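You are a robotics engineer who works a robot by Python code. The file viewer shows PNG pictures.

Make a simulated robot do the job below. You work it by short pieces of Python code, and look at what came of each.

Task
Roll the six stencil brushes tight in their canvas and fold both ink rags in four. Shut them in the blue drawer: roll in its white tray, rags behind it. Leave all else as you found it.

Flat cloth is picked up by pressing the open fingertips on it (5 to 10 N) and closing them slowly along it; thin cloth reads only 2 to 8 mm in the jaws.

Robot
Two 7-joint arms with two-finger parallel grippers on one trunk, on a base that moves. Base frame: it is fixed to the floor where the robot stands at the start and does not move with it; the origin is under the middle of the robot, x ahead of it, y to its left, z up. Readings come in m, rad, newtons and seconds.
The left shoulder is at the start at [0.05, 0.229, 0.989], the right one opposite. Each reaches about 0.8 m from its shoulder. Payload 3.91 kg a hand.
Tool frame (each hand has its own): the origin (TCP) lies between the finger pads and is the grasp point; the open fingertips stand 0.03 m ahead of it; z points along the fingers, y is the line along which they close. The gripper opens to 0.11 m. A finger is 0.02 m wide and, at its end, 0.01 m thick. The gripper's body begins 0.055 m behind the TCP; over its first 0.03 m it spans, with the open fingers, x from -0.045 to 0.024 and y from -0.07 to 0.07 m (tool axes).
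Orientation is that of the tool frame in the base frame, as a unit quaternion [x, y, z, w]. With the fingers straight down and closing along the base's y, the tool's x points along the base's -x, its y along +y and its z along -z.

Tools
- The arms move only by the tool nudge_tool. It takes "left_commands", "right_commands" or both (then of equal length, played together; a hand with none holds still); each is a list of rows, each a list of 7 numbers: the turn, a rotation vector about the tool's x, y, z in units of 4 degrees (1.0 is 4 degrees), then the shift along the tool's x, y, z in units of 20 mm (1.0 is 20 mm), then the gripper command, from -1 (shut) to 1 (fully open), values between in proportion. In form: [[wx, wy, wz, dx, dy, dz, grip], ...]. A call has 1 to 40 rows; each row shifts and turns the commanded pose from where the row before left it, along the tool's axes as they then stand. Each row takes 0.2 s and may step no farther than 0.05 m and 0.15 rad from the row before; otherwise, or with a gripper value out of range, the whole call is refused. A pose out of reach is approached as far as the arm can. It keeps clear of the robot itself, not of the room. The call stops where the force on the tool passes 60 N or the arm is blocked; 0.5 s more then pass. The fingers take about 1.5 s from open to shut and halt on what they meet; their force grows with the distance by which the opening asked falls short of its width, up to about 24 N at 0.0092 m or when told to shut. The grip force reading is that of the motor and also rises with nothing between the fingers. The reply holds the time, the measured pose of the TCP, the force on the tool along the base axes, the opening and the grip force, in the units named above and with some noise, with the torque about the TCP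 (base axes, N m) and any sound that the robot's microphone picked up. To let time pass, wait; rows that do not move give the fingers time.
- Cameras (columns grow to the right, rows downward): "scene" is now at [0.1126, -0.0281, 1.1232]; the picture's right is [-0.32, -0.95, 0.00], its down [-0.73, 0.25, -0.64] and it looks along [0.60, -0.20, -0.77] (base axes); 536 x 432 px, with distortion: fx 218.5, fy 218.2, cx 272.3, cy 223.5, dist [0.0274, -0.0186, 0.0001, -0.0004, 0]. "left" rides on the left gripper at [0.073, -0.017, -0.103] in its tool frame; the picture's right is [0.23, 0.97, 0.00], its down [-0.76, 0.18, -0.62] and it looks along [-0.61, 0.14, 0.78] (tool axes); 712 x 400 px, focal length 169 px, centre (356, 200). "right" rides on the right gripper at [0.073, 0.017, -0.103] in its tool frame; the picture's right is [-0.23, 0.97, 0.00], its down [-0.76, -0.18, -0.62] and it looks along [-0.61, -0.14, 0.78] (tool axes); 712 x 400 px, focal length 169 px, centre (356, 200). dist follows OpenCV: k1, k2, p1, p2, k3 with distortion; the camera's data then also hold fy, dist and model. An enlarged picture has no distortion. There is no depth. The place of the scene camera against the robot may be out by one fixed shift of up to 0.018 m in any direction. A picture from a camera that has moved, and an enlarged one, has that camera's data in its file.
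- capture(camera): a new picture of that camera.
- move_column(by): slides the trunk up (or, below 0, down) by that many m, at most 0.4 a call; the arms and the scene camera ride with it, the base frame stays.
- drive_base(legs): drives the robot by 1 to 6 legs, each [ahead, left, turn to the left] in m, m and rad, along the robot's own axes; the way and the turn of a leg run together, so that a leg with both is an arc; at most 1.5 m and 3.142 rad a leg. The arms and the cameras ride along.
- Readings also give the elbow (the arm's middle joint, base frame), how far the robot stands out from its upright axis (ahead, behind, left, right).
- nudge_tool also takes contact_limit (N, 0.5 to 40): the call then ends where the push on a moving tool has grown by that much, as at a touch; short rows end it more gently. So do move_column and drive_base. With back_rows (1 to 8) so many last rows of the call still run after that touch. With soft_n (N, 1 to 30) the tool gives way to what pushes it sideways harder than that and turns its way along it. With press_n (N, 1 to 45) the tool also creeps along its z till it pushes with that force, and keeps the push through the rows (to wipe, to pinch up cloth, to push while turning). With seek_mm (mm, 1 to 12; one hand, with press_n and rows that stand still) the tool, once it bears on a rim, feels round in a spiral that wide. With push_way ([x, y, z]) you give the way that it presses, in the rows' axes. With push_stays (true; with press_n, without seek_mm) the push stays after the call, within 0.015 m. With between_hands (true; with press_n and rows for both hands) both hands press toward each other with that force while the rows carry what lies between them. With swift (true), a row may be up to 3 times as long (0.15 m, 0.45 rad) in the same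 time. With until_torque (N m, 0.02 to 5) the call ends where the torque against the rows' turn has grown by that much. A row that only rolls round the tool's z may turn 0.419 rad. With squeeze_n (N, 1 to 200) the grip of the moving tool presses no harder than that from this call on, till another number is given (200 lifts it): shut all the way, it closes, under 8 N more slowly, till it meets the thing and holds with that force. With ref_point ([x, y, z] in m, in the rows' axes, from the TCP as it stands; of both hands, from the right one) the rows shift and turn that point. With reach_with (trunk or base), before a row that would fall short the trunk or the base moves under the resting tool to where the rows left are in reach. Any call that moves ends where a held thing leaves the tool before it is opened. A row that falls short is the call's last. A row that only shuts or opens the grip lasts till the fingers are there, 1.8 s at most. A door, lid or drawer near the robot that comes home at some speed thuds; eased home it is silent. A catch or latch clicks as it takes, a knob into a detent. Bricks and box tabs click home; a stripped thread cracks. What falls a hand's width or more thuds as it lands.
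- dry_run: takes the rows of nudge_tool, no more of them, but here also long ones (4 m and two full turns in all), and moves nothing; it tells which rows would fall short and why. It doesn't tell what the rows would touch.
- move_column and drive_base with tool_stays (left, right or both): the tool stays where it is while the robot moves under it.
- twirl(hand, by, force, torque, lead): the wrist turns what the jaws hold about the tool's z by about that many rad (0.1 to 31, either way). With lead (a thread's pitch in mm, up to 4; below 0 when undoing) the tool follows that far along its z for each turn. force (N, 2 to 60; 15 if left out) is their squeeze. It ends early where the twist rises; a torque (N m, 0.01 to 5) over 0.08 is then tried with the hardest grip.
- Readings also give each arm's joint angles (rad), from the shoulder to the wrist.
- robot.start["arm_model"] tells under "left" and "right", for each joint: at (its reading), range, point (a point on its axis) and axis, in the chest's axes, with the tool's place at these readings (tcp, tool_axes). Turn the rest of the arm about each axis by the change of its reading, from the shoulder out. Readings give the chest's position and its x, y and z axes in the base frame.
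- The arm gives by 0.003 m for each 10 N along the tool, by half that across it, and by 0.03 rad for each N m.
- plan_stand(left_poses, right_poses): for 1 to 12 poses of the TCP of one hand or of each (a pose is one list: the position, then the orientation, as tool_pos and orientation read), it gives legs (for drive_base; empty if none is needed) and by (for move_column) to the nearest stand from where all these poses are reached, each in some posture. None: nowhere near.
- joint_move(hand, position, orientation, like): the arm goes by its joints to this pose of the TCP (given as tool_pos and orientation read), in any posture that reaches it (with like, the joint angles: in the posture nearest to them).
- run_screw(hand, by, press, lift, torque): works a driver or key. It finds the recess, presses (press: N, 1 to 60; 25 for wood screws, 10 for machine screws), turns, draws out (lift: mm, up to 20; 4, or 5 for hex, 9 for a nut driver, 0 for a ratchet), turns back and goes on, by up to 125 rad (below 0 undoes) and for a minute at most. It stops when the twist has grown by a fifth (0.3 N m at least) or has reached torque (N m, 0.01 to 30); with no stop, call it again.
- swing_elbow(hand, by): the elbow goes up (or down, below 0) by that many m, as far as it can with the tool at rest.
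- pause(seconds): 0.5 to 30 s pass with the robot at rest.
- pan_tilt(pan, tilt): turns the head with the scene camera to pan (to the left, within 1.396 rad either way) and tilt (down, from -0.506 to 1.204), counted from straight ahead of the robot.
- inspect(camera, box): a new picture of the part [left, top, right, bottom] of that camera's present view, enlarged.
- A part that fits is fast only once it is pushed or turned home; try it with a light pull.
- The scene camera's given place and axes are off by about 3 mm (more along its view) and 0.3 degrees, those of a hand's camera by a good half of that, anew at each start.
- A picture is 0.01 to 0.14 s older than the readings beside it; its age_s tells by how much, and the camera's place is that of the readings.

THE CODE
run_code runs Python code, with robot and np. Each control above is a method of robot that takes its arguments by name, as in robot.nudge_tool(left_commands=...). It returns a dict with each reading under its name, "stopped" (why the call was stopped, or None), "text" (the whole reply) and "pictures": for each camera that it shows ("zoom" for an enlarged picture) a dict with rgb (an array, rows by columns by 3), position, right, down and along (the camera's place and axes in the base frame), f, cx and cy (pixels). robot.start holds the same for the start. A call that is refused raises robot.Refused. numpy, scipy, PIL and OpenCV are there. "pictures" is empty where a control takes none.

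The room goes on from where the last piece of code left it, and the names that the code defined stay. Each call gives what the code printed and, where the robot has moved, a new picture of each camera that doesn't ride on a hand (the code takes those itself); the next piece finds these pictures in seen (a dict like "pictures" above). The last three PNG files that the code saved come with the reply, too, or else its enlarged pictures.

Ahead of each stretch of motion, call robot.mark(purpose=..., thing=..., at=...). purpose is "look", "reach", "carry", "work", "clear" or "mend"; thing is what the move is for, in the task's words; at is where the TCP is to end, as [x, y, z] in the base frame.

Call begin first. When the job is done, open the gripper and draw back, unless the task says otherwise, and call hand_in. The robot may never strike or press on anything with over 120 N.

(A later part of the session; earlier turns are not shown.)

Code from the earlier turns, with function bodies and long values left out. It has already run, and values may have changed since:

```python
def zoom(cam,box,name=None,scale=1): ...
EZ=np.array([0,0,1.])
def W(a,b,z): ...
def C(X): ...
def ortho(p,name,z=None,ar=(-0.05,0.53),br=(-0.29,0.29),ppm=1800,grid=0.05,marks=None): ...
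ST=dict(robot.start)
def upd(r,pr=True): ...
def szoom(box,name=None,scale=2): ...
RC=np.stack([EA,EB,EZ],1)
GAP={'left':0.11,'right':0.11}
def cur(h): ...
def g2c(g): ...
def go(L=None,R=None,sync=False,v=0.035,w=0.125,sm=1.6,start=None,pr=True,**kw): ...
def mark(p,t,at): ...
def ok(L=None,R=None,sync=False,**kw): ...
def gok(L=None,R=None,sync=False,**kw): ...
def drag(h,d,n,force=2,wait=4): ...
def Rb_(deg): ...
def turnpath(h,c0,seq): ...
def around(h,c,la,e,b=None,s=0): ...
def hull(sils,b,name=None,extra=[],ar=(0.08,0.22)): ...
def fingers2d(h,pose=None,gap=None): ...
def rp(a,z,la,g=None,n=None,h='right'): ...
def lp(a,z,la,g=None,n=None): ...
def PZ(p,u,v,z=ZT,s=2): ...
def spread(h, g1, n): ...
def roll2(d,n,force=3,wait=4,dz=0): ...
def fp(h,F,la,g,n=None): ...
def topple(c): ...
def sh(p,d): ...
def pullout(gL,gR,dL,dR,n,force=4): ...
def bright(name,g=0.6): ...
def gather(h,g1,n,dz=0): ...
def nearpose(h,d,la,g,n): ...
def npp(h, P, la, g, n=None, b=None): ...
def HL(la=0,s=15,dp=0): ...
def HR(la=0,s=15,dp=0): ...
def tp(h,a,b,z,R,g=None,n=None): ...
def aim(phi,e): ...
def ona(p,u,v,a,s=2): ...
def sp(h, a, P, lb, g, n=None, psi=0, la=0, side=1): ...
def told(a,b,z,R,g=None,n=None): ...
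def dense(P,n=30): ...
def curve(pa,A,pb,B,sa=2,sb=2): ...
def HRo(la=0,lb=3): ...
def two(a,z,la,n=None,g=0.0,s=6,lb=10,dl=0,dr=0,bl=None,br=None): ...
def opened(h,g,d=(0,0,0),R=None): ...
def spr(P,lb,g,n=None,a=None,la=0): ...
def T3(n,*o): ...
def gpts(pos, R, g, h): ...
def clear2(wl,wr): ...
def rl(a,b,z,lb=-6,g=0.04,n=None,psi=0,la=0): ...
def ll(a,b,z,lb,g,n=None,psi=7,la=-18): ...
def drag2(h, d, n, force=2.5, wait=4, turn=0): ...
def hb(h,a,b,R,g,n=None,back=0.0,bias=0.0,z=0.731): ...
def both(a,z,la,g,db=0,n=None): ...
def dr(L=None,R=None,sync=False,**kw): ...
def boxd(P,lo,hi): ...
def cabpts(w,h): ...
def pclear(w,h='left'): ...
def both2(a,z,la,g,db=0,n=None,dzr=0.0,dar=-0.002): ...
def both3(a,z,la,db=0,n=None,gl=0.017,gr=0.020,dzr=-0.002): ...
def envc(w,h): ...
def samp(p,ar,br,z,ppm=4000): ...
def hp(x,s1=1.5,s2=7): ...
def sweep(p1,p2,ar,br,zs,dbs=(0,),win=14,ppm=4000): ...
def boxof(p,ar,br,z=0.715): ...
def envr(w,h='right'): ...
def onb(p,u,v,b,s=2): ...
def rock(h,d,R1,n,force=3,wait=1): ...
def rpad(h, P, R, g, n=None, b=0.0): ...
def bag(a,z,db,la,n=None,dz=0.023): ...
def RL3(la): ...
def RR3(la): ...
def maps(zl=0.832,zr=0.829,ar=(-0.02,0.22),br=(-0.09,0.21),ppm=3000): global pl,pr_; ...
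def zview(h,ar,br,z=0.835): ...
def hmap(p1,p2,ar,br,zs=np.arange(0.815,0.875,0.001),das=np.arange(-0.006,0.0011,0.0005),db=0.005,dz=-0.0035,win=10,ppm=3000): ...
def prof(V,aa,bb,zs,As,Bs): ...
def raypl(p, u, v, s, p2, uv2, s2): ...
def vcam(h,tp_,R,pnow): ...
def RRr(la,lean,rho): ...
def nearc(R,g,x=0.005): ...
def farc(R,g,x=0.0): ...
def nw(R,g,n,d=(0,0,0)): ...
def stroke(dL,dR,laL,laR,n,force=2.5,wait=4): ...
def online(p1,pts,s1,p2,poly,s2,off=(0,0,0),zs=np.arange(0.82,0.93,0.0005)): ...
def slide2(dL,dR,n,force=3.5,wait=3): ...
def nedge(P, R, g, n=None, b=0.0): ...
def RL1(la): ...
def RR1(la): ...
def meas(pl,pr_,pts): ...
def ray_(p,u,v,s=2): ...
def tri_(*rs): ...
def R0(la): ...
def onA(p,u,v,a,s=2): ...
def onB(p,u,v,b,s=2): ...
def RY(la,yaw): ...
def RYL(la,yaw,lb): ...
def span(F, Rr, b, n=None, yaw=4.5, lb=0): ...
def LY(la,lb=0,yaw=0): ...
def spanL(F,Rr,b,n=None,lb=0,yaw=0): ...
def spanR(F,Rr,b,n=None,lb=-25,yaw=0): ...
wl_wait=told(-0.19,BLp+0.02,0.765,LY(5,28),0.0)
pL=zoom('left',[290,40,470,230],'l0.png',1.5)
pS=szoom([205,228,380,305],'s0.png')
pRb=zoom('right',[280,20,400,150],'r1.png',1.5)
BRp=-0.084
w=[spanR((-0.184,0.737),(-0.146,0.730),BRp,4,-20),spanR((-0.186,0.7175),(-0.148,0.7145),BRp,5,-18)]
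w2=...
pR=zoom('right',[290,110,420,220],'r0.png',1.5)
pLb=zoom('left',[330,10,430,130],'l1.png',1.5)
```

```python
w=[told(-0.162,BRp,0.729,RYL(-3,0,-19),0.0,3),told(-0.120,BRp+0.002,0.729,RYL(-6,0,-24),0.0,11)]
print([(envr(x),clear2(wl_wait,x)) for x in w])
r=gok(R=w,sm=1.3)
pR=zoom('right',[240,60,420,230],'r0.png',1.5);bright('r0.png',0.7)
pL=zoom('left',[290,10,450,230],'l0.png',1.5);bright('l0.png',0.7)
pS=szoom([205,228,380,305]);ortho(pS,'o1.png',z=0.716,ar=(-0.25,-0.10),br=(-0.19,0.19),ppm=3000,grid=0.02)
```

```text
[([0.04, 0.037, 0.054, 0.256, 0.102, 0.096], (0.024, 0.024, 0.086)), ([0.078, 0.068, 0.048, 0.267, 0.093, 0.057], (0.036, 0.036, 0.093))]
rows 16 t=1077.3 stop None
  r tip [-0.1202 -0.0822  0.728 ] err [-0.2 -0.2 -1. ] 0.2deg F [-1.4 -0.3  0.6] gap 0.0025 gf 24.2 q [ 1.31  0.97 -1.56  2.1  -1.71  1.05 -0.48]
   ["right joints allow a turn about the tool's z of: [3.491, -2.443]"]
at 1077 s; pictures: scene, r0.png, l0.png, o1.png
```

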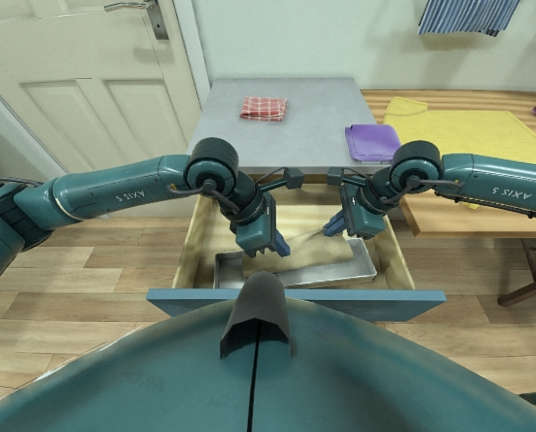

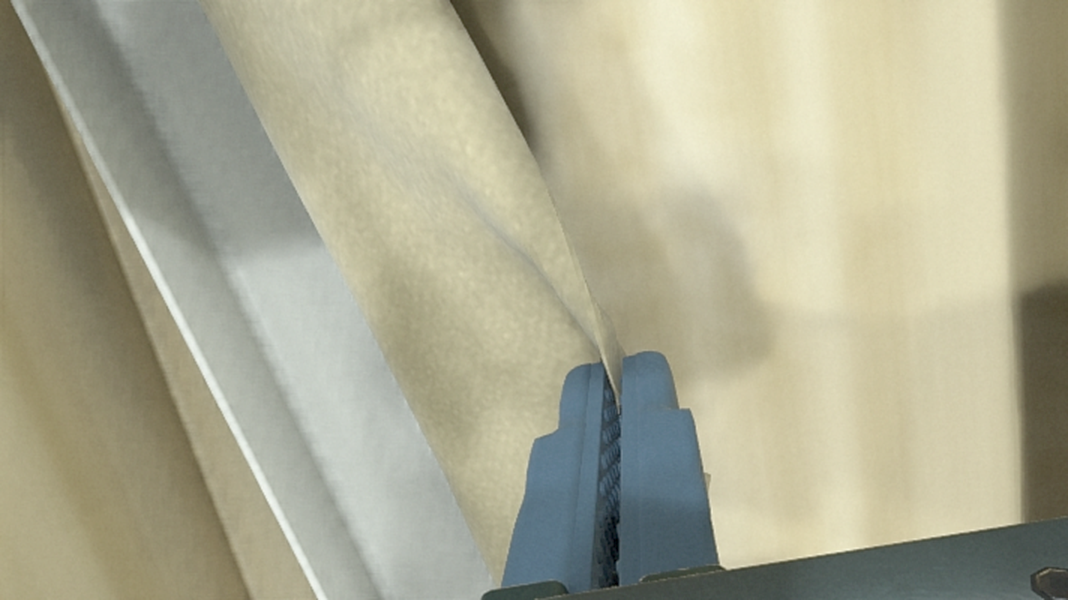

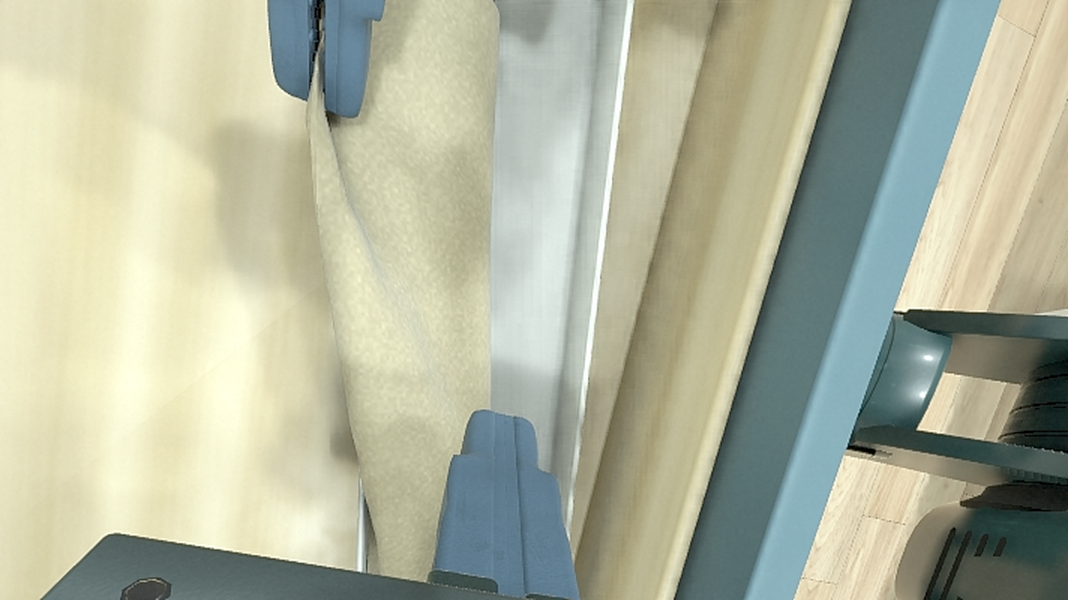

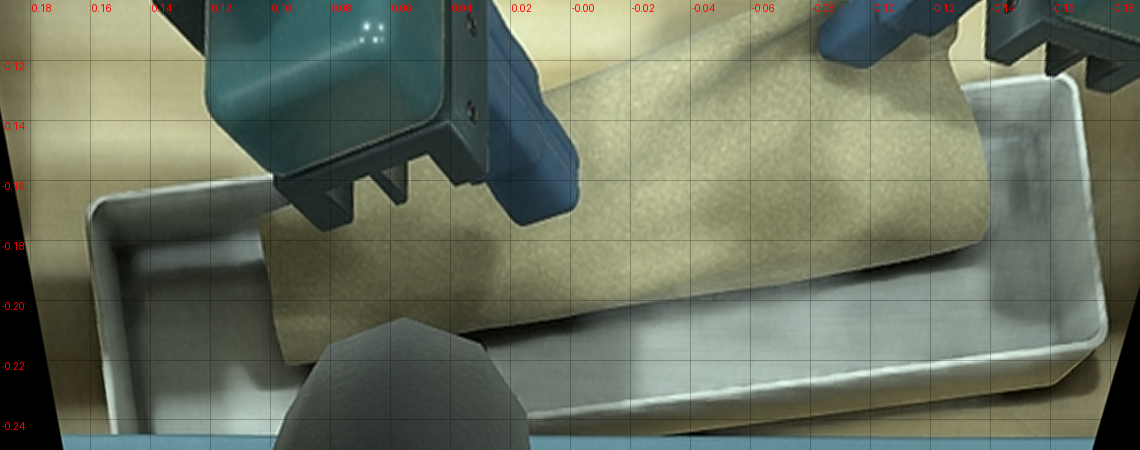

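```python
YW=7.0;BLp=-0.010
Rl=LY(3,28,YW)
w=[told(-0.166,BLp+0.008,0.745,Rl,0.0,4),told(-0.163,BLp+0.001,0.733,Rl,0.0,2)]
w1=[told(-0.163,BLp,0.708,Rl,0.0,10)]
wr_now=cur('right')+(0.0,)
print([(envr(x,'left'),clear2(x,wr_now)) for x in w+w1])
mark('work','stencil brushes in their canvas',W(-0.163,BLp+0.014,0.748))
r=gok(L=w,sm=1.2)
r=gok(L=w1,contact_limit=1.5)
pR=zoom('right',[240,20,420,230],'r0.png',1.5);bright('r0.png',0.7)
pL=zoom('left',[290,10,450,230],'l0.png',1.5);bright('l0.png',0.7)
```

```text
[([0.041, 0.046, 0.192, 0.122, 0.249, 0.094], (0.019, 0.019, 0.068)), ([0.039, 0.038, 0.185, 0.122, 0.242, 0.091], (0.008, 0.008, 0.059)), ([0.038, 0.026, 0.184, 0.112, 0.232, 0.092], (0.011, 0.011, 0.06))]
rows 8 t=1079.1 stop None
  l tip [-0.1636 -0.0094  0.7333] err [-0.5 -0.2  0.1] 0.6deg F [ 0.  -0.5  0.3] gap 0.0000 gf 19.4 q [ 1.11  0.46 -1.37  2.01 -1.91  1.23  0.03]
   ["left joints allow a turn about the tool's z of: [3.142, -3.491]"]
rows 12 t=1081.3 stop stopped in row 9 (left hand): the force on the tool changed by as much as was asked; the commanded pose now lies on the row's line, as far along as the tool got
  l tip [-0.1626 -0.0097  0.7193] err [ 0.5  0.4 11.2] 0.2deg F [ 0.2 -0.7  1.8] gap 0.0000 gf 18.6 q [ 1.09  0.46 -1.39  2.   -1.94  1.21  0.02]
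   ["left joints allow a turn about the tool's z of: [3.142, -3.491]", "stopped in row 9 (left hand): the force on the tool changed by as much as was asked; the commanded pose now lies on the row's line, as far along as the tool got"]
at 1081 s; pictures: scene, r0.png, l0.png
```

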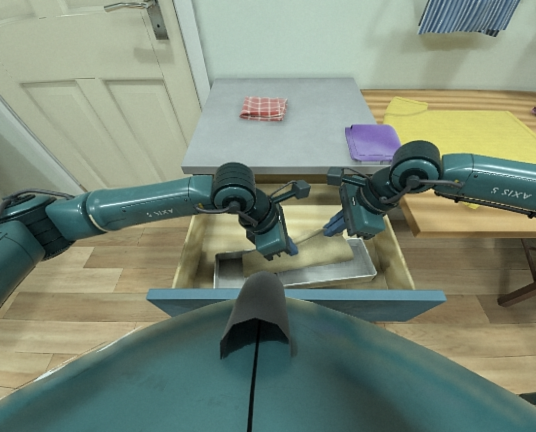

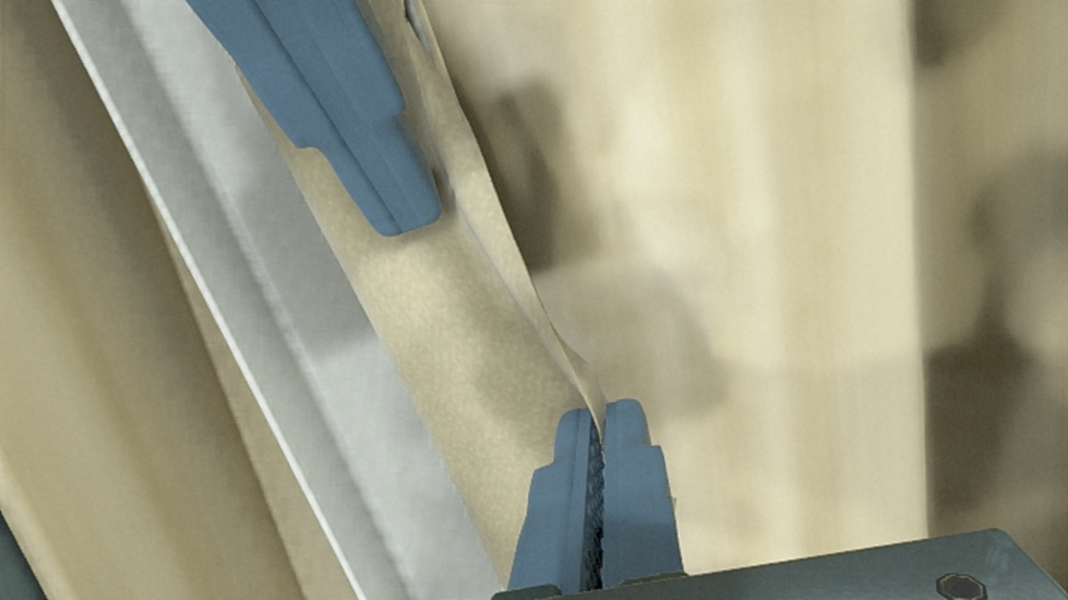

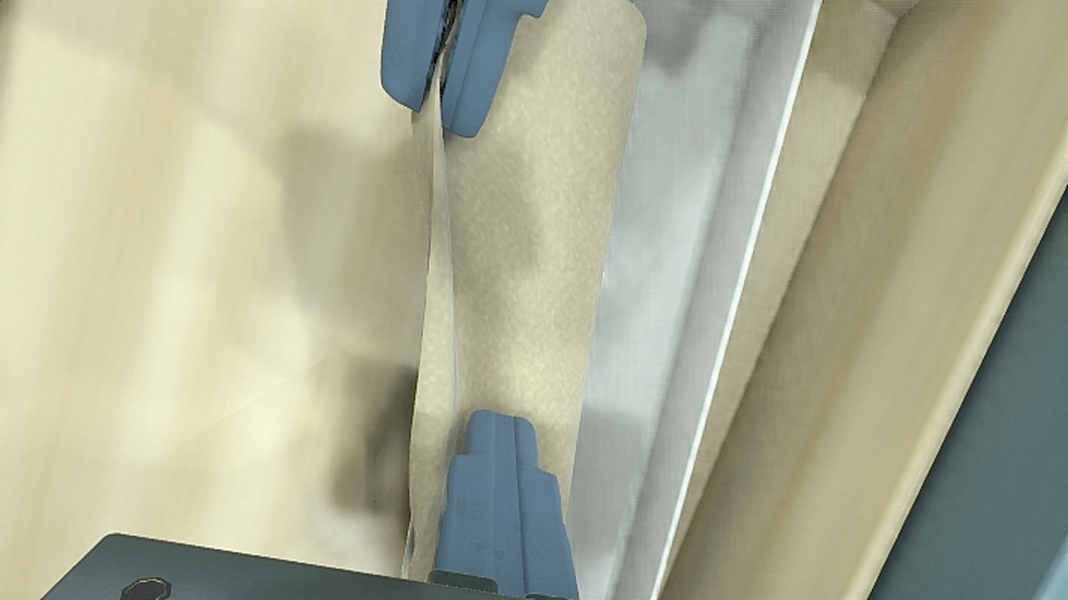

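```python
def hold(h,force,n=3):
    Rm=cur(h)[1];g=g2c(GAP[h])
    r=upd(robot.nudge_tool(**{h+'_commands':[[0,0,0,0,0,0,g]]*n},press_n=force,push_way=[float(x) for x in Rm.T@-EZ],push_stays=True),False)
    p,Rm=cur(h);print(r['stopped'],'tip',C(p+0.03*Rm[:,2]),'F',np.round(RC.T@np.array(ST[h+'_wrist_force']),1))
wl_now=cur('left')+(0.0,)
w=[told(-0.120,BRp+0.002,0.729,RYL(-6,0,-24),0.016,3),told(-0.124,BRp-0.006,0.758,RYL(0,3,-28),0.03,4),told(-0.165,-0.096,0.762,RYL(8,YW,-30),0.06,5)]
wl_end=told(-0.207,BLp-0.005,0.719,LY(8,28,YW),0.0)
print([(envr(x),clear2(wl_now,x),clear2(wl_end,x)) for x in w],envr(wl_end,'left'))
hold('left',2.5)
mark('reach','canvas roll',w[-1][0])
r=gok(R=w,sm=1.2)
print(C(cur('left')[0]+0.03*cur('left')[1][:,2]),np.round(RC.T@np.array(ST['left_wrist_force']),1))
pR=zoom('right',[260,20,440,230],'r0.png',1.5);bright('r0.png',0.7)
pL=zoom('left',[290,10,450,230],'l0.png',1.5);bright('l0.png',0.7)
pS=szoom([205,228,380,305]);ortho(pS,'o1.png',z=0.716,ar=(-0.25,-0.10),br=(-0.19,0.19),ppm=3000,grid=0.02)
```

```text
[([0.078, 0.068, 0.048, 0.267, 0.093, 0.057], (0.007, 0.007, 0.057), (0.008, 0.008, 0.07)), ([0.089, 0.087, 0.05, 0.285, 0.091, 0.051], (0.039, 0.039, 0.075), (0.042, 0.042, 0.081)), ([0.065, 0.052, 0.047, 0.287, 0.086, 0.075], (0.046, 0.046, 0.079), (0.05, 0.05, 0.082))] [0.001, 0.018, 0.18, 0.119, 0.235, 0.127]
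None tip [-0.1628 -0.0098  0.7191] F [ 0.1 -0.5  2.4]
rows 14 t=1085.8 stop None
  r tip [-0.165  -0.0961  0.7617] err [-0.1 -0.  -0.2] 0.2deg F [-1.  -0.3  0.7] gap 0.0605 gf 0.1 q [ 1.32  1.04 -1.48  2.06 -1.3   1.2  -0.73]
   ["right joints allow a turn about the tool's z of: [3.84, -2.269]"]
[-0.1629 -0.0096  0.719 ] [ 0.  -0.5  2.8]
at 1086 s; pictures: scene, r0.png, l0.png, o1.png
```

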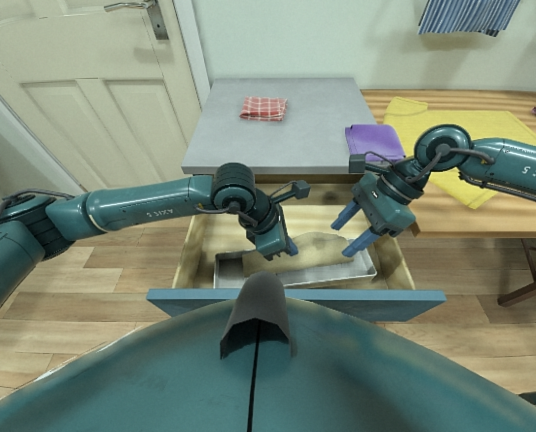

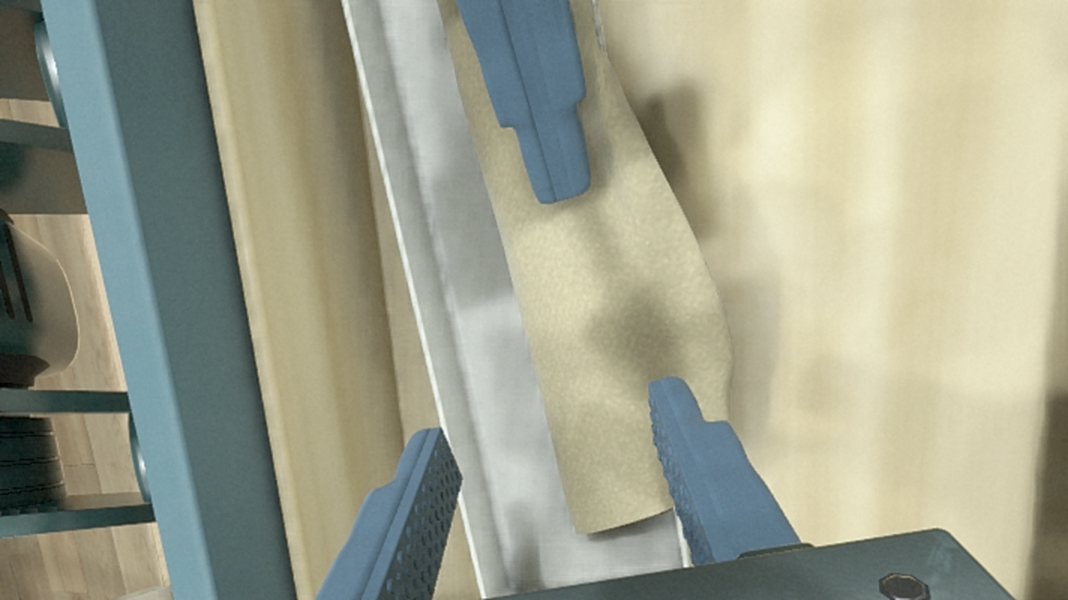

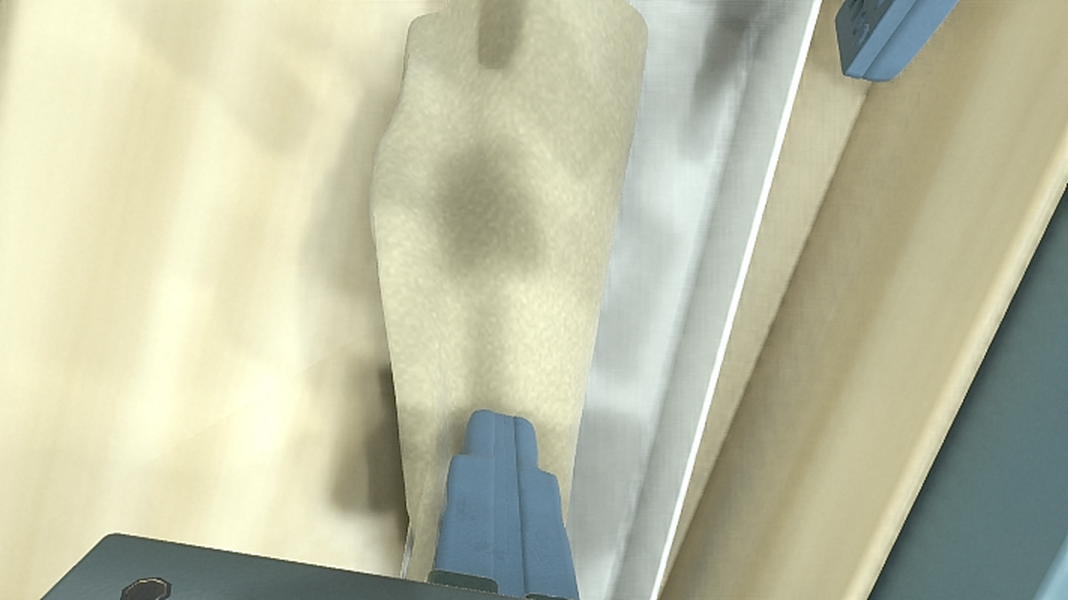

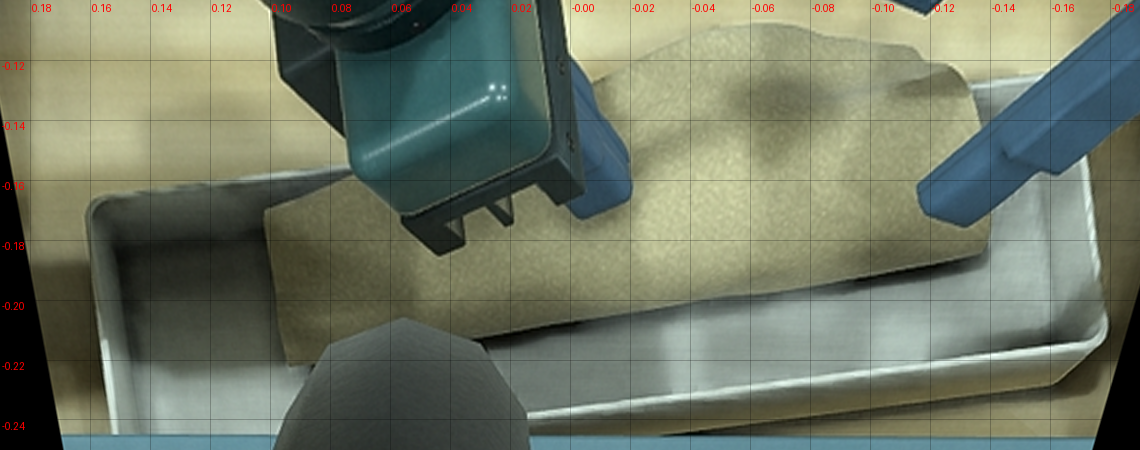

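```python
def pdrag(h,d,R1,n,force=2.5,stay=True):
    p,Rm=cur(h);t=C(p+0.03*Rm[:,2])+np.array(d)
    w=[told(*t,R1,GAP[h],n)]
    print(envr(w[0],h))
    return go(**{('L' if h=='left' else 'R'):w},sm=1.0,press_n=force,push_way=[float(x) for x in Rm.T@-EZ],push_stays=stay)
fw=np.array([-np.cos(np.radians(YW)),-np.sin(np.radians(YW)),0])
mark('work','stencil brushes in their canvas',W(-0.2,0.0,0.745))
r=pdrag('left',fw*0.024,LY(8,28,YW),10)
pR=zoom('right',[260,20,440,230],'r0.png',1.5);bright('r0.png',0.7)
pL=zoom('left',[290,10,450,230],'l0.png',1.5);bright('l0.png',0.7)
pS=szoom([205,228,380,305]);ortho(pS,'o1.png',z=0.716,ar=(-0.25,-0.10),br=(-0.19,0.19),ppm=3000,grid=0.02)
```

```text
[0.021, 0.021, 0.182, 0.116, 0.236, 0.106]
rows 11 t=1088.4 stop None
  l tip [-0.1868 -0.0122  0.7176] err [-0.2  0.3 -1.3] 0.3deg F [-0.2 -0.4  1.9] gap 0.0000 gf 19.1 q [ 1.06  0.46 -1.39  2.02 -1.9   1.22  0.06]
   ["left joints allow a turn about the tool's z of: [3.142, -3.491]"]
at 1089 s; pictures: scene, r0.png, l0.png, o1.png
```

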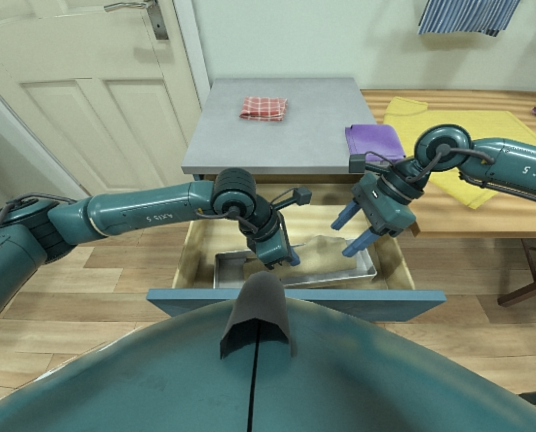

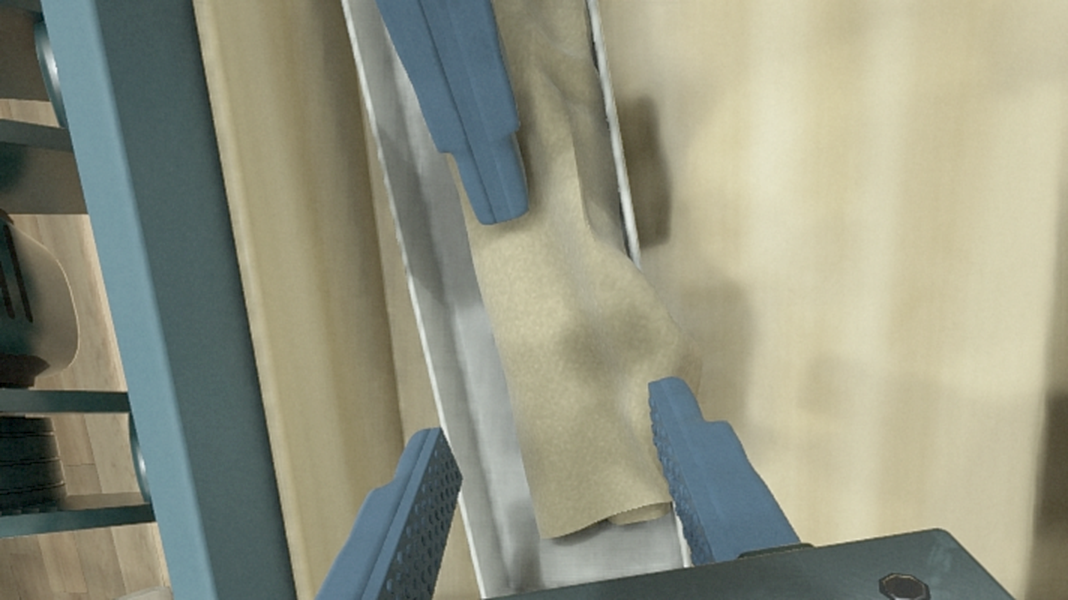

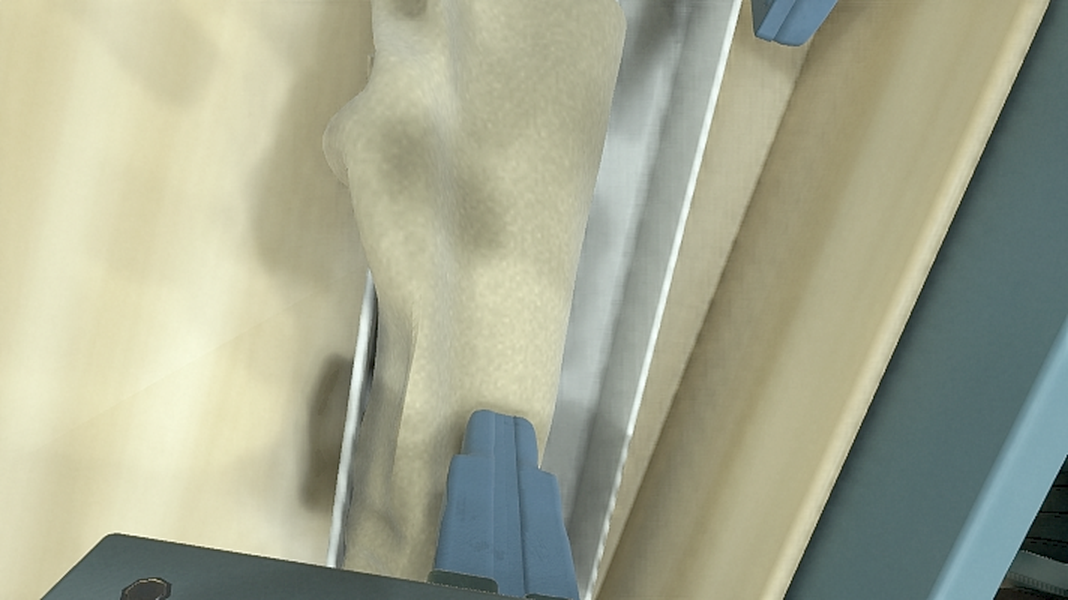

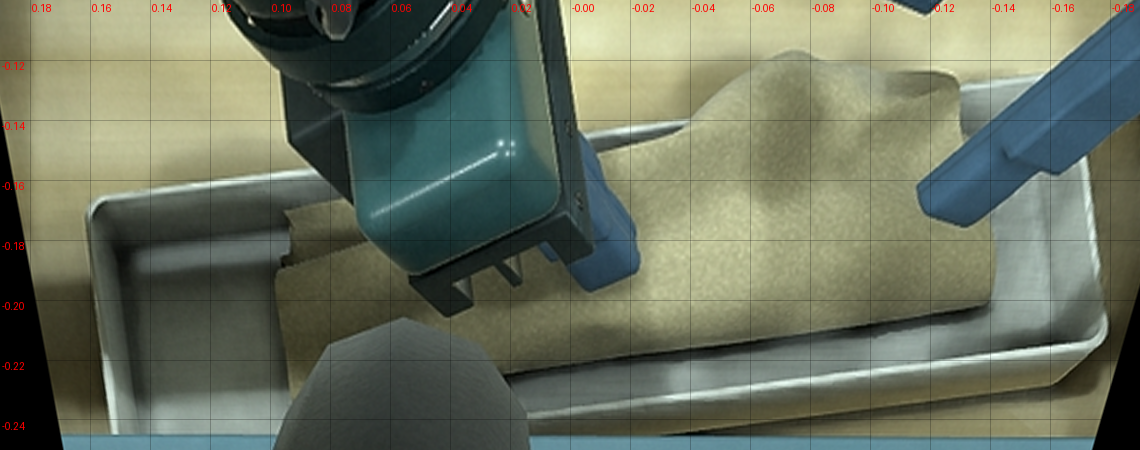

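```python
r=pdrag('left',fw*0.013,LY(12,28,YW),7)
pR=zoom('right',[260,20,440,230],'r0.png',1.5);bright('r0.png',0.7)
pL=zoom('left',[290,10,450,230],'l0.png',1.5);bright('l0.png',0.7)
pS=szoom([205,228,380,305]);ortho(pS,'o1.png',z=0.716,ar=(-0.25,-0.10),br=(-0.19,0.19),ppm=3000,grid=0.02)
```

```text
[0.013, 0.022, 0.181, 0.114, 0.235, 0.112]
rows 8 t=1090.8 stop None
  l tip [-0.2001 -0.0146  0.7156] err [-0.4 -0.8 -2. ] 0.1deg F [ 0.2 -0.1  0.3] gap 0.0000 gf 18.0 q [ 1.04  0.46 -1.38  2.01 -1.84  1.22  0.06]
   ["left joints allow a turn about the tool's z of: [3.142, -3.316]"]
at 1091 s; pictures: scene, r0.png, l0.png, o1.png
```

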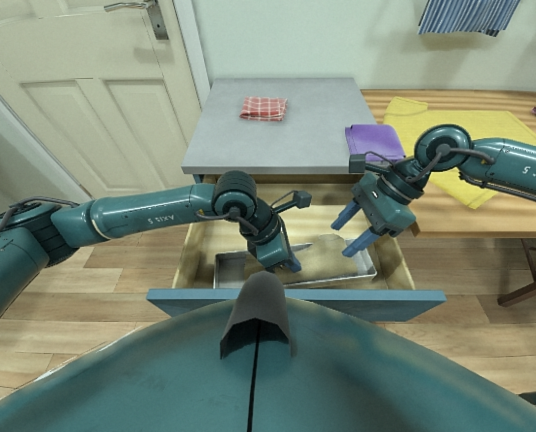

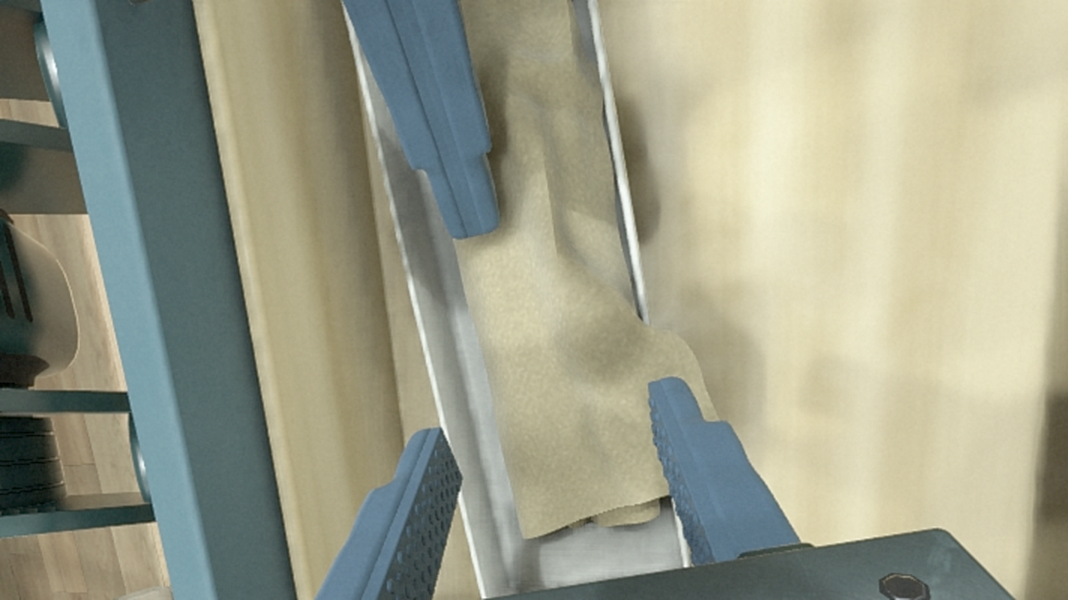

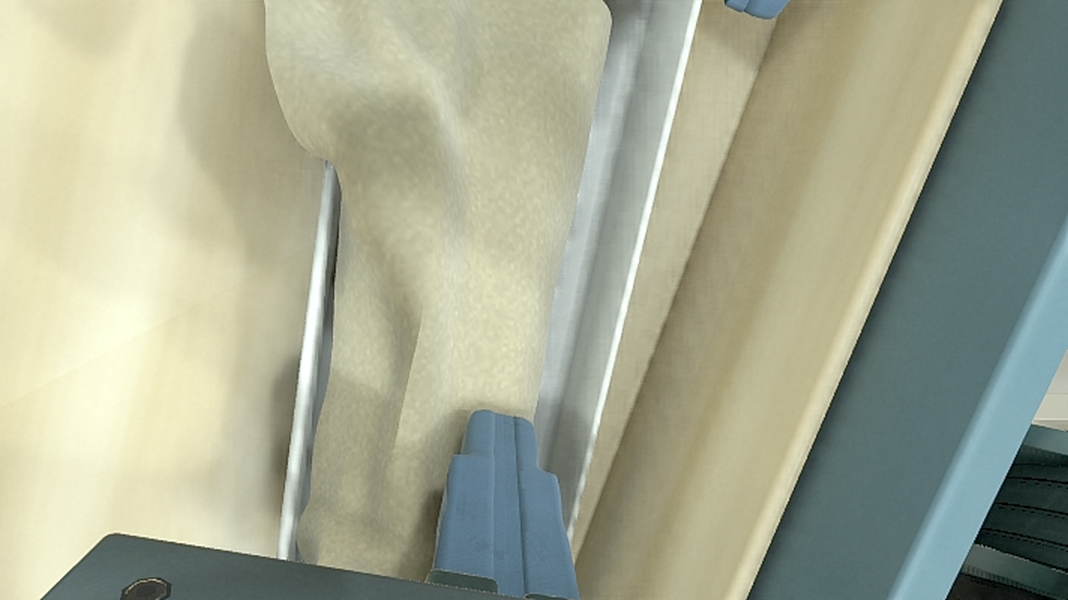

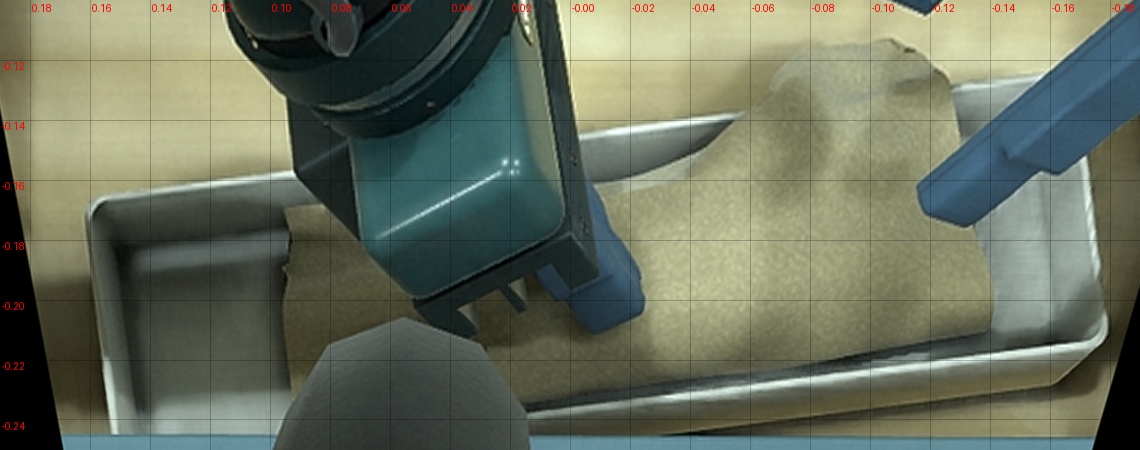

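```python
ortho(pR,'o2.png',z=0.705,ar=(-0.25,-0.11),br=(-0.145,0.06),ppm=5000,grid=0.01)
ortho(pL,'o3.png',z=0.709,ar=(-0.25,-0.11),br=(-0.145,0.06),ppm=5000,grid=0.01)
print(C(pR['position']),C(pL['position']))
pS2=szoom([275,232,365,292])
best=None
for db_ in (0.003,0.006):
    o=hmap(pS2,pR,(-0.235,-0.125),(-0.13,-0.02),zs=np.arange(0.686,0.735,0.001),das=np.array([-0.003,-0.002,-0.001]),db=db_,win=9,dz=-0.0035)
    if best is None or o[0]>best[0][0]: best=(o,db_)
(sc,da,V,aa,bb,zs),db_=best;print(sc,da,db_)
prof(V,aa,bb,zs,np.arange(-0.135,-0.225,-0.005),[-0.03,-0.04,-0.055,-0.07,-0.085,-0.10,-0.11])
r=robot.pause(seconds=0.5) if False else None
```

```text
[-0.1268 -0.0945  0.9097] [-0.1525 -0.0099  0.8591]
0.63374895 -0.001 0.006
a\b      -0.030    -0.040    -0.055    -0.070    -0.085    -0.100    -0.110
-0.135  0.712(8)  0.712(8)  0.713(7)  0.728(5)  0.686(4)  0.722(2)  0.720(4) 
-0.140  0.712(8)  0.713(7)  0.713(6)  0.729(5)  0.723(4)  0.722(3)  0.718(3) 
-0.145  0.713(6)  0.699(4)  0.713(4)  0.730(7)  0.725(6)  0.721(4)  0.696(3) 
-0.150  0.695(6)  0.699(4)  0.713(3)  0.731(7)  0.727(7)  0.721(6)  0.718(4) 
-0.155  0.701(1)  0.734(6)  0.711(4)  0.730(7)  0.727(8)  0.721(5)  0.718(5) 
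-0.160  0.733(5)  0.734(4)  0.730(5)  0.730(6)  0.718(7)  0.715(5)  0.713(4) 
-0.165  0.734(5)  0.696(2)  0.730(5)  0.723(6)  0.717(7)  0.714(6)  0.711(4) 
-0.170  0.733(5)  0.696(2)  0.721(3)  0.720(5)  0.716(6)  0.714(5)  0.711(4) 
-0.175  0.705(4)  0.710(3)  0.720(4)  0.718(6)  0.716(8)  0.714(5)  0.712(4) 
-0.180  0.718(5)  0.706(3)  0.718(6)  0.717(8)  0.716(7)  0.714(6)  0.712(4) 
-0.185  0.714(6)  0.716(6)  0.717(8)  0.717(7)  0.715(6)  0.714(4)  0.713(3) 
-0.190  0.714(7)  0.715(6)  0.717(7)  0.716(7)  0.714(5)  0.691(2)  0.712(3) 
-0.195  0.714(8)  0.715(6)  0.716(6)  0.706(5)  0.690(3)  0.692(3)  0.716(4) 
-0.200  0.714(7)  0.723(4)  0.713(4)  0.707(3)  0.709(3)  0.709(1)  0.705(4) 
-0.205  0.713(4)  0.723(4)  0.729(5)  0.700(6)  0.723(3)  0.707(5)  0.690(6) 
-0.210  0.694(4)  0.694(3)  0.718(6)  0.686(6)  0.706(6)  0.707(6)  0.709(7) 
-0.215  0.694(7)  0.694(6)  0.688(6)  0.705(5)  0.706(7)  0.708(7)  0.723(7) 
-0.220  0.694(8)  0.694(7)  0.706(6)  0.694(7)  0.695(6)  0.725(7)  0.724(6)
at 1091 s; pictures: o2.png, o3.png
```

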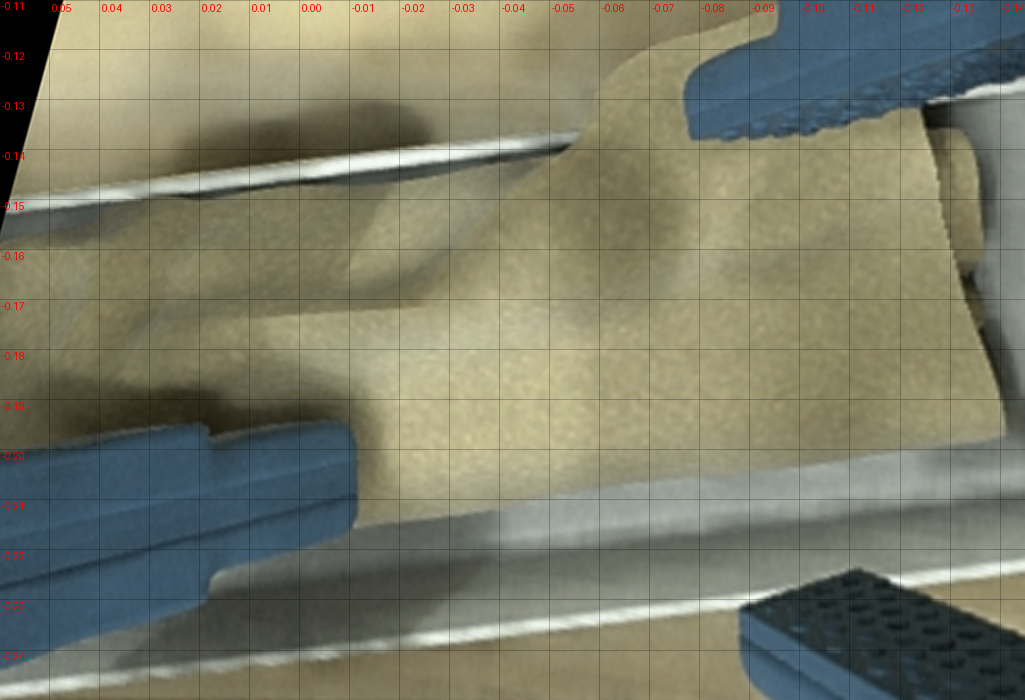

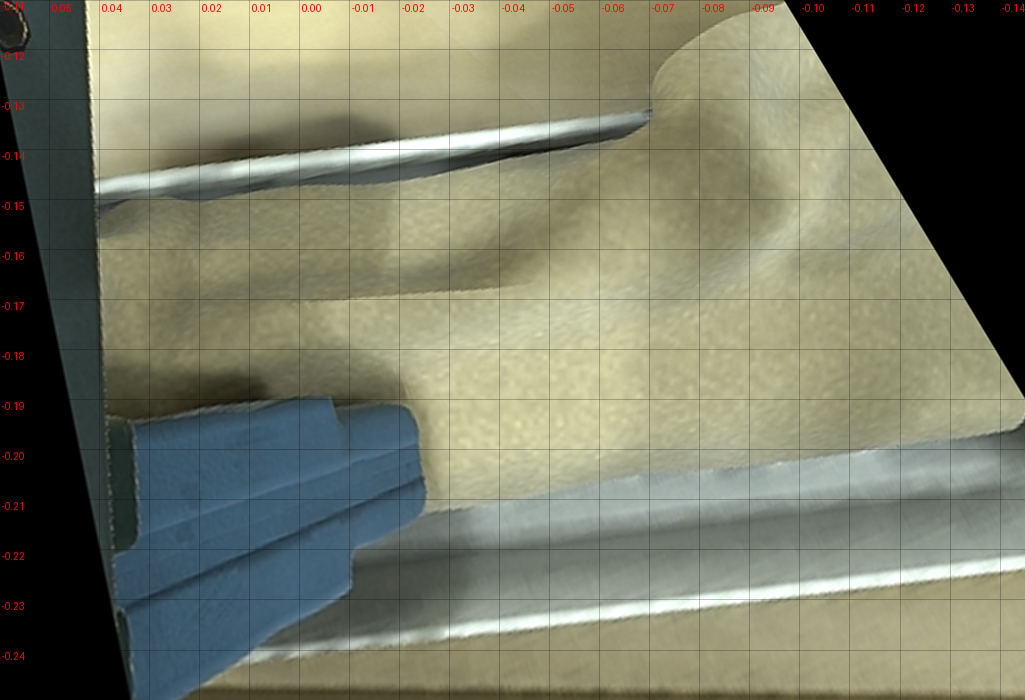

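```python
BRc=-0.084
wl_now=cur('left')+(0.0,)
w=[spanR((-0.209,0.742),(-0.149,0.735),BRc-0.006,4,-28,YW)]
w1=[spanR((-0.2115,0.716),(-0.1505,0.710),BRc,6,-27,YW),spanR((-0.2125,0.7025),(-0.153,0.6965),BRc,6,-27,YW)]
print([(envr(x),clear2(wl_now,x)) for x in w+w1])
print(dr(R=w+w1))
```

```text
[([0.045, 0.038, 0.04, 0.281, 0.084, 0.09], (0.026, 0.026, 0.064)), ([0.037, 0.028, 0.035, 0.265, 0.08, 0.092], (0.009, 0.009, 0.053)), ([0.034, 0.024, 0.029, 0.26, 0.075, 0.094], (0.013, 0.013, 0.055))]
(18, 'OK')
at 1091 s; pictures: scene
```

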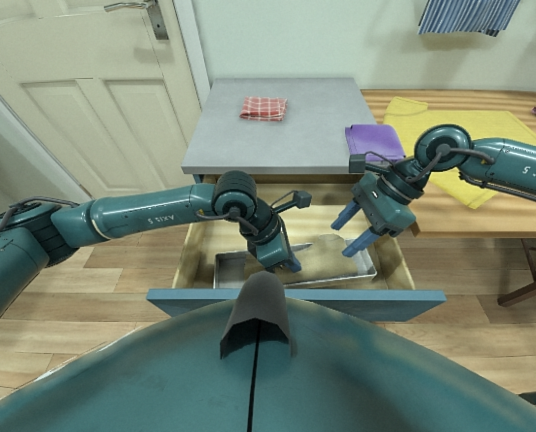

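```python
w=[spanR((-0.209,0.742),(-0.149,0.735),BRc-0.006,4,-30,YW)]
w1=[spanR((-0.2115,0.716),(-0.1505,0.710),BRc-0.001,6,-29,YW),spanR((-0.2125,0.7025),(-0.153,0.6965),BRc,6,-29,YW)]
mark('reach','canvas roll',w1[-1][0])
r=gok(R=w,sm=1.0)
r=gok(R=w1,contact_limit=2.5,squeeze_n=6)
print(C(cur('left')[0]+0.03*cur('left')[1][:,2]),np.round(RC.T@np.array(ST['left_wrist_force']),1))
pR=zoom('right',[260,60,440,230],'r0.png',1.5);bright('r0.png',0.7)
pL=zoom('left',[290,10,450,230],'l0.png',1.5);bright('l0.png',0.7)
pS=szoom([205,228,380,305],'s0.png')
```

```text
rows 5 t=1092.7 stop None
  r tip [-0.1788 -0.0901  0.7381] err [ 0.3 -0.1 -0.4] 0.3deg F [-1.2 -0.3  0.7] gap 0.0605 gf 0.1 q [ 1.26  1.05 -1.51  2.1  -1.38  1.13 -0.72]
   ["right joints allow a turn about the tool's z of: [3.665, -2.269]"]
rows 14 t=1095.8 stop stopped in row 13 (right hand): the force on the tool changed by as much as was asked; the commanded pose now lies on the row's line, as far along as the tool got
  r tip [-0.182  -0.0841  0.7056] err [ 0.4 -0.2  6.1] 0.6deg F [-0.8 -0.1  2.1] gap 0.0605 gf 0.1 q [ 1.2   1.02 -1.55  2.11 -1.5   1.06 -0.69]
   ["right joints allow a turn about the tool's z of: [3.665, -2.269]", "stopped in row 13 (right hand): the force on the tool changed by as much as was asked; the commanded pose now lies on the row's line, as far along as the tool got"]
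[-0.2001 -0.0137  0.7138] [ 0.  -0.3  2.7]
at 1096 s; pictures: scene, r0.png, l0.png, s0.png
```

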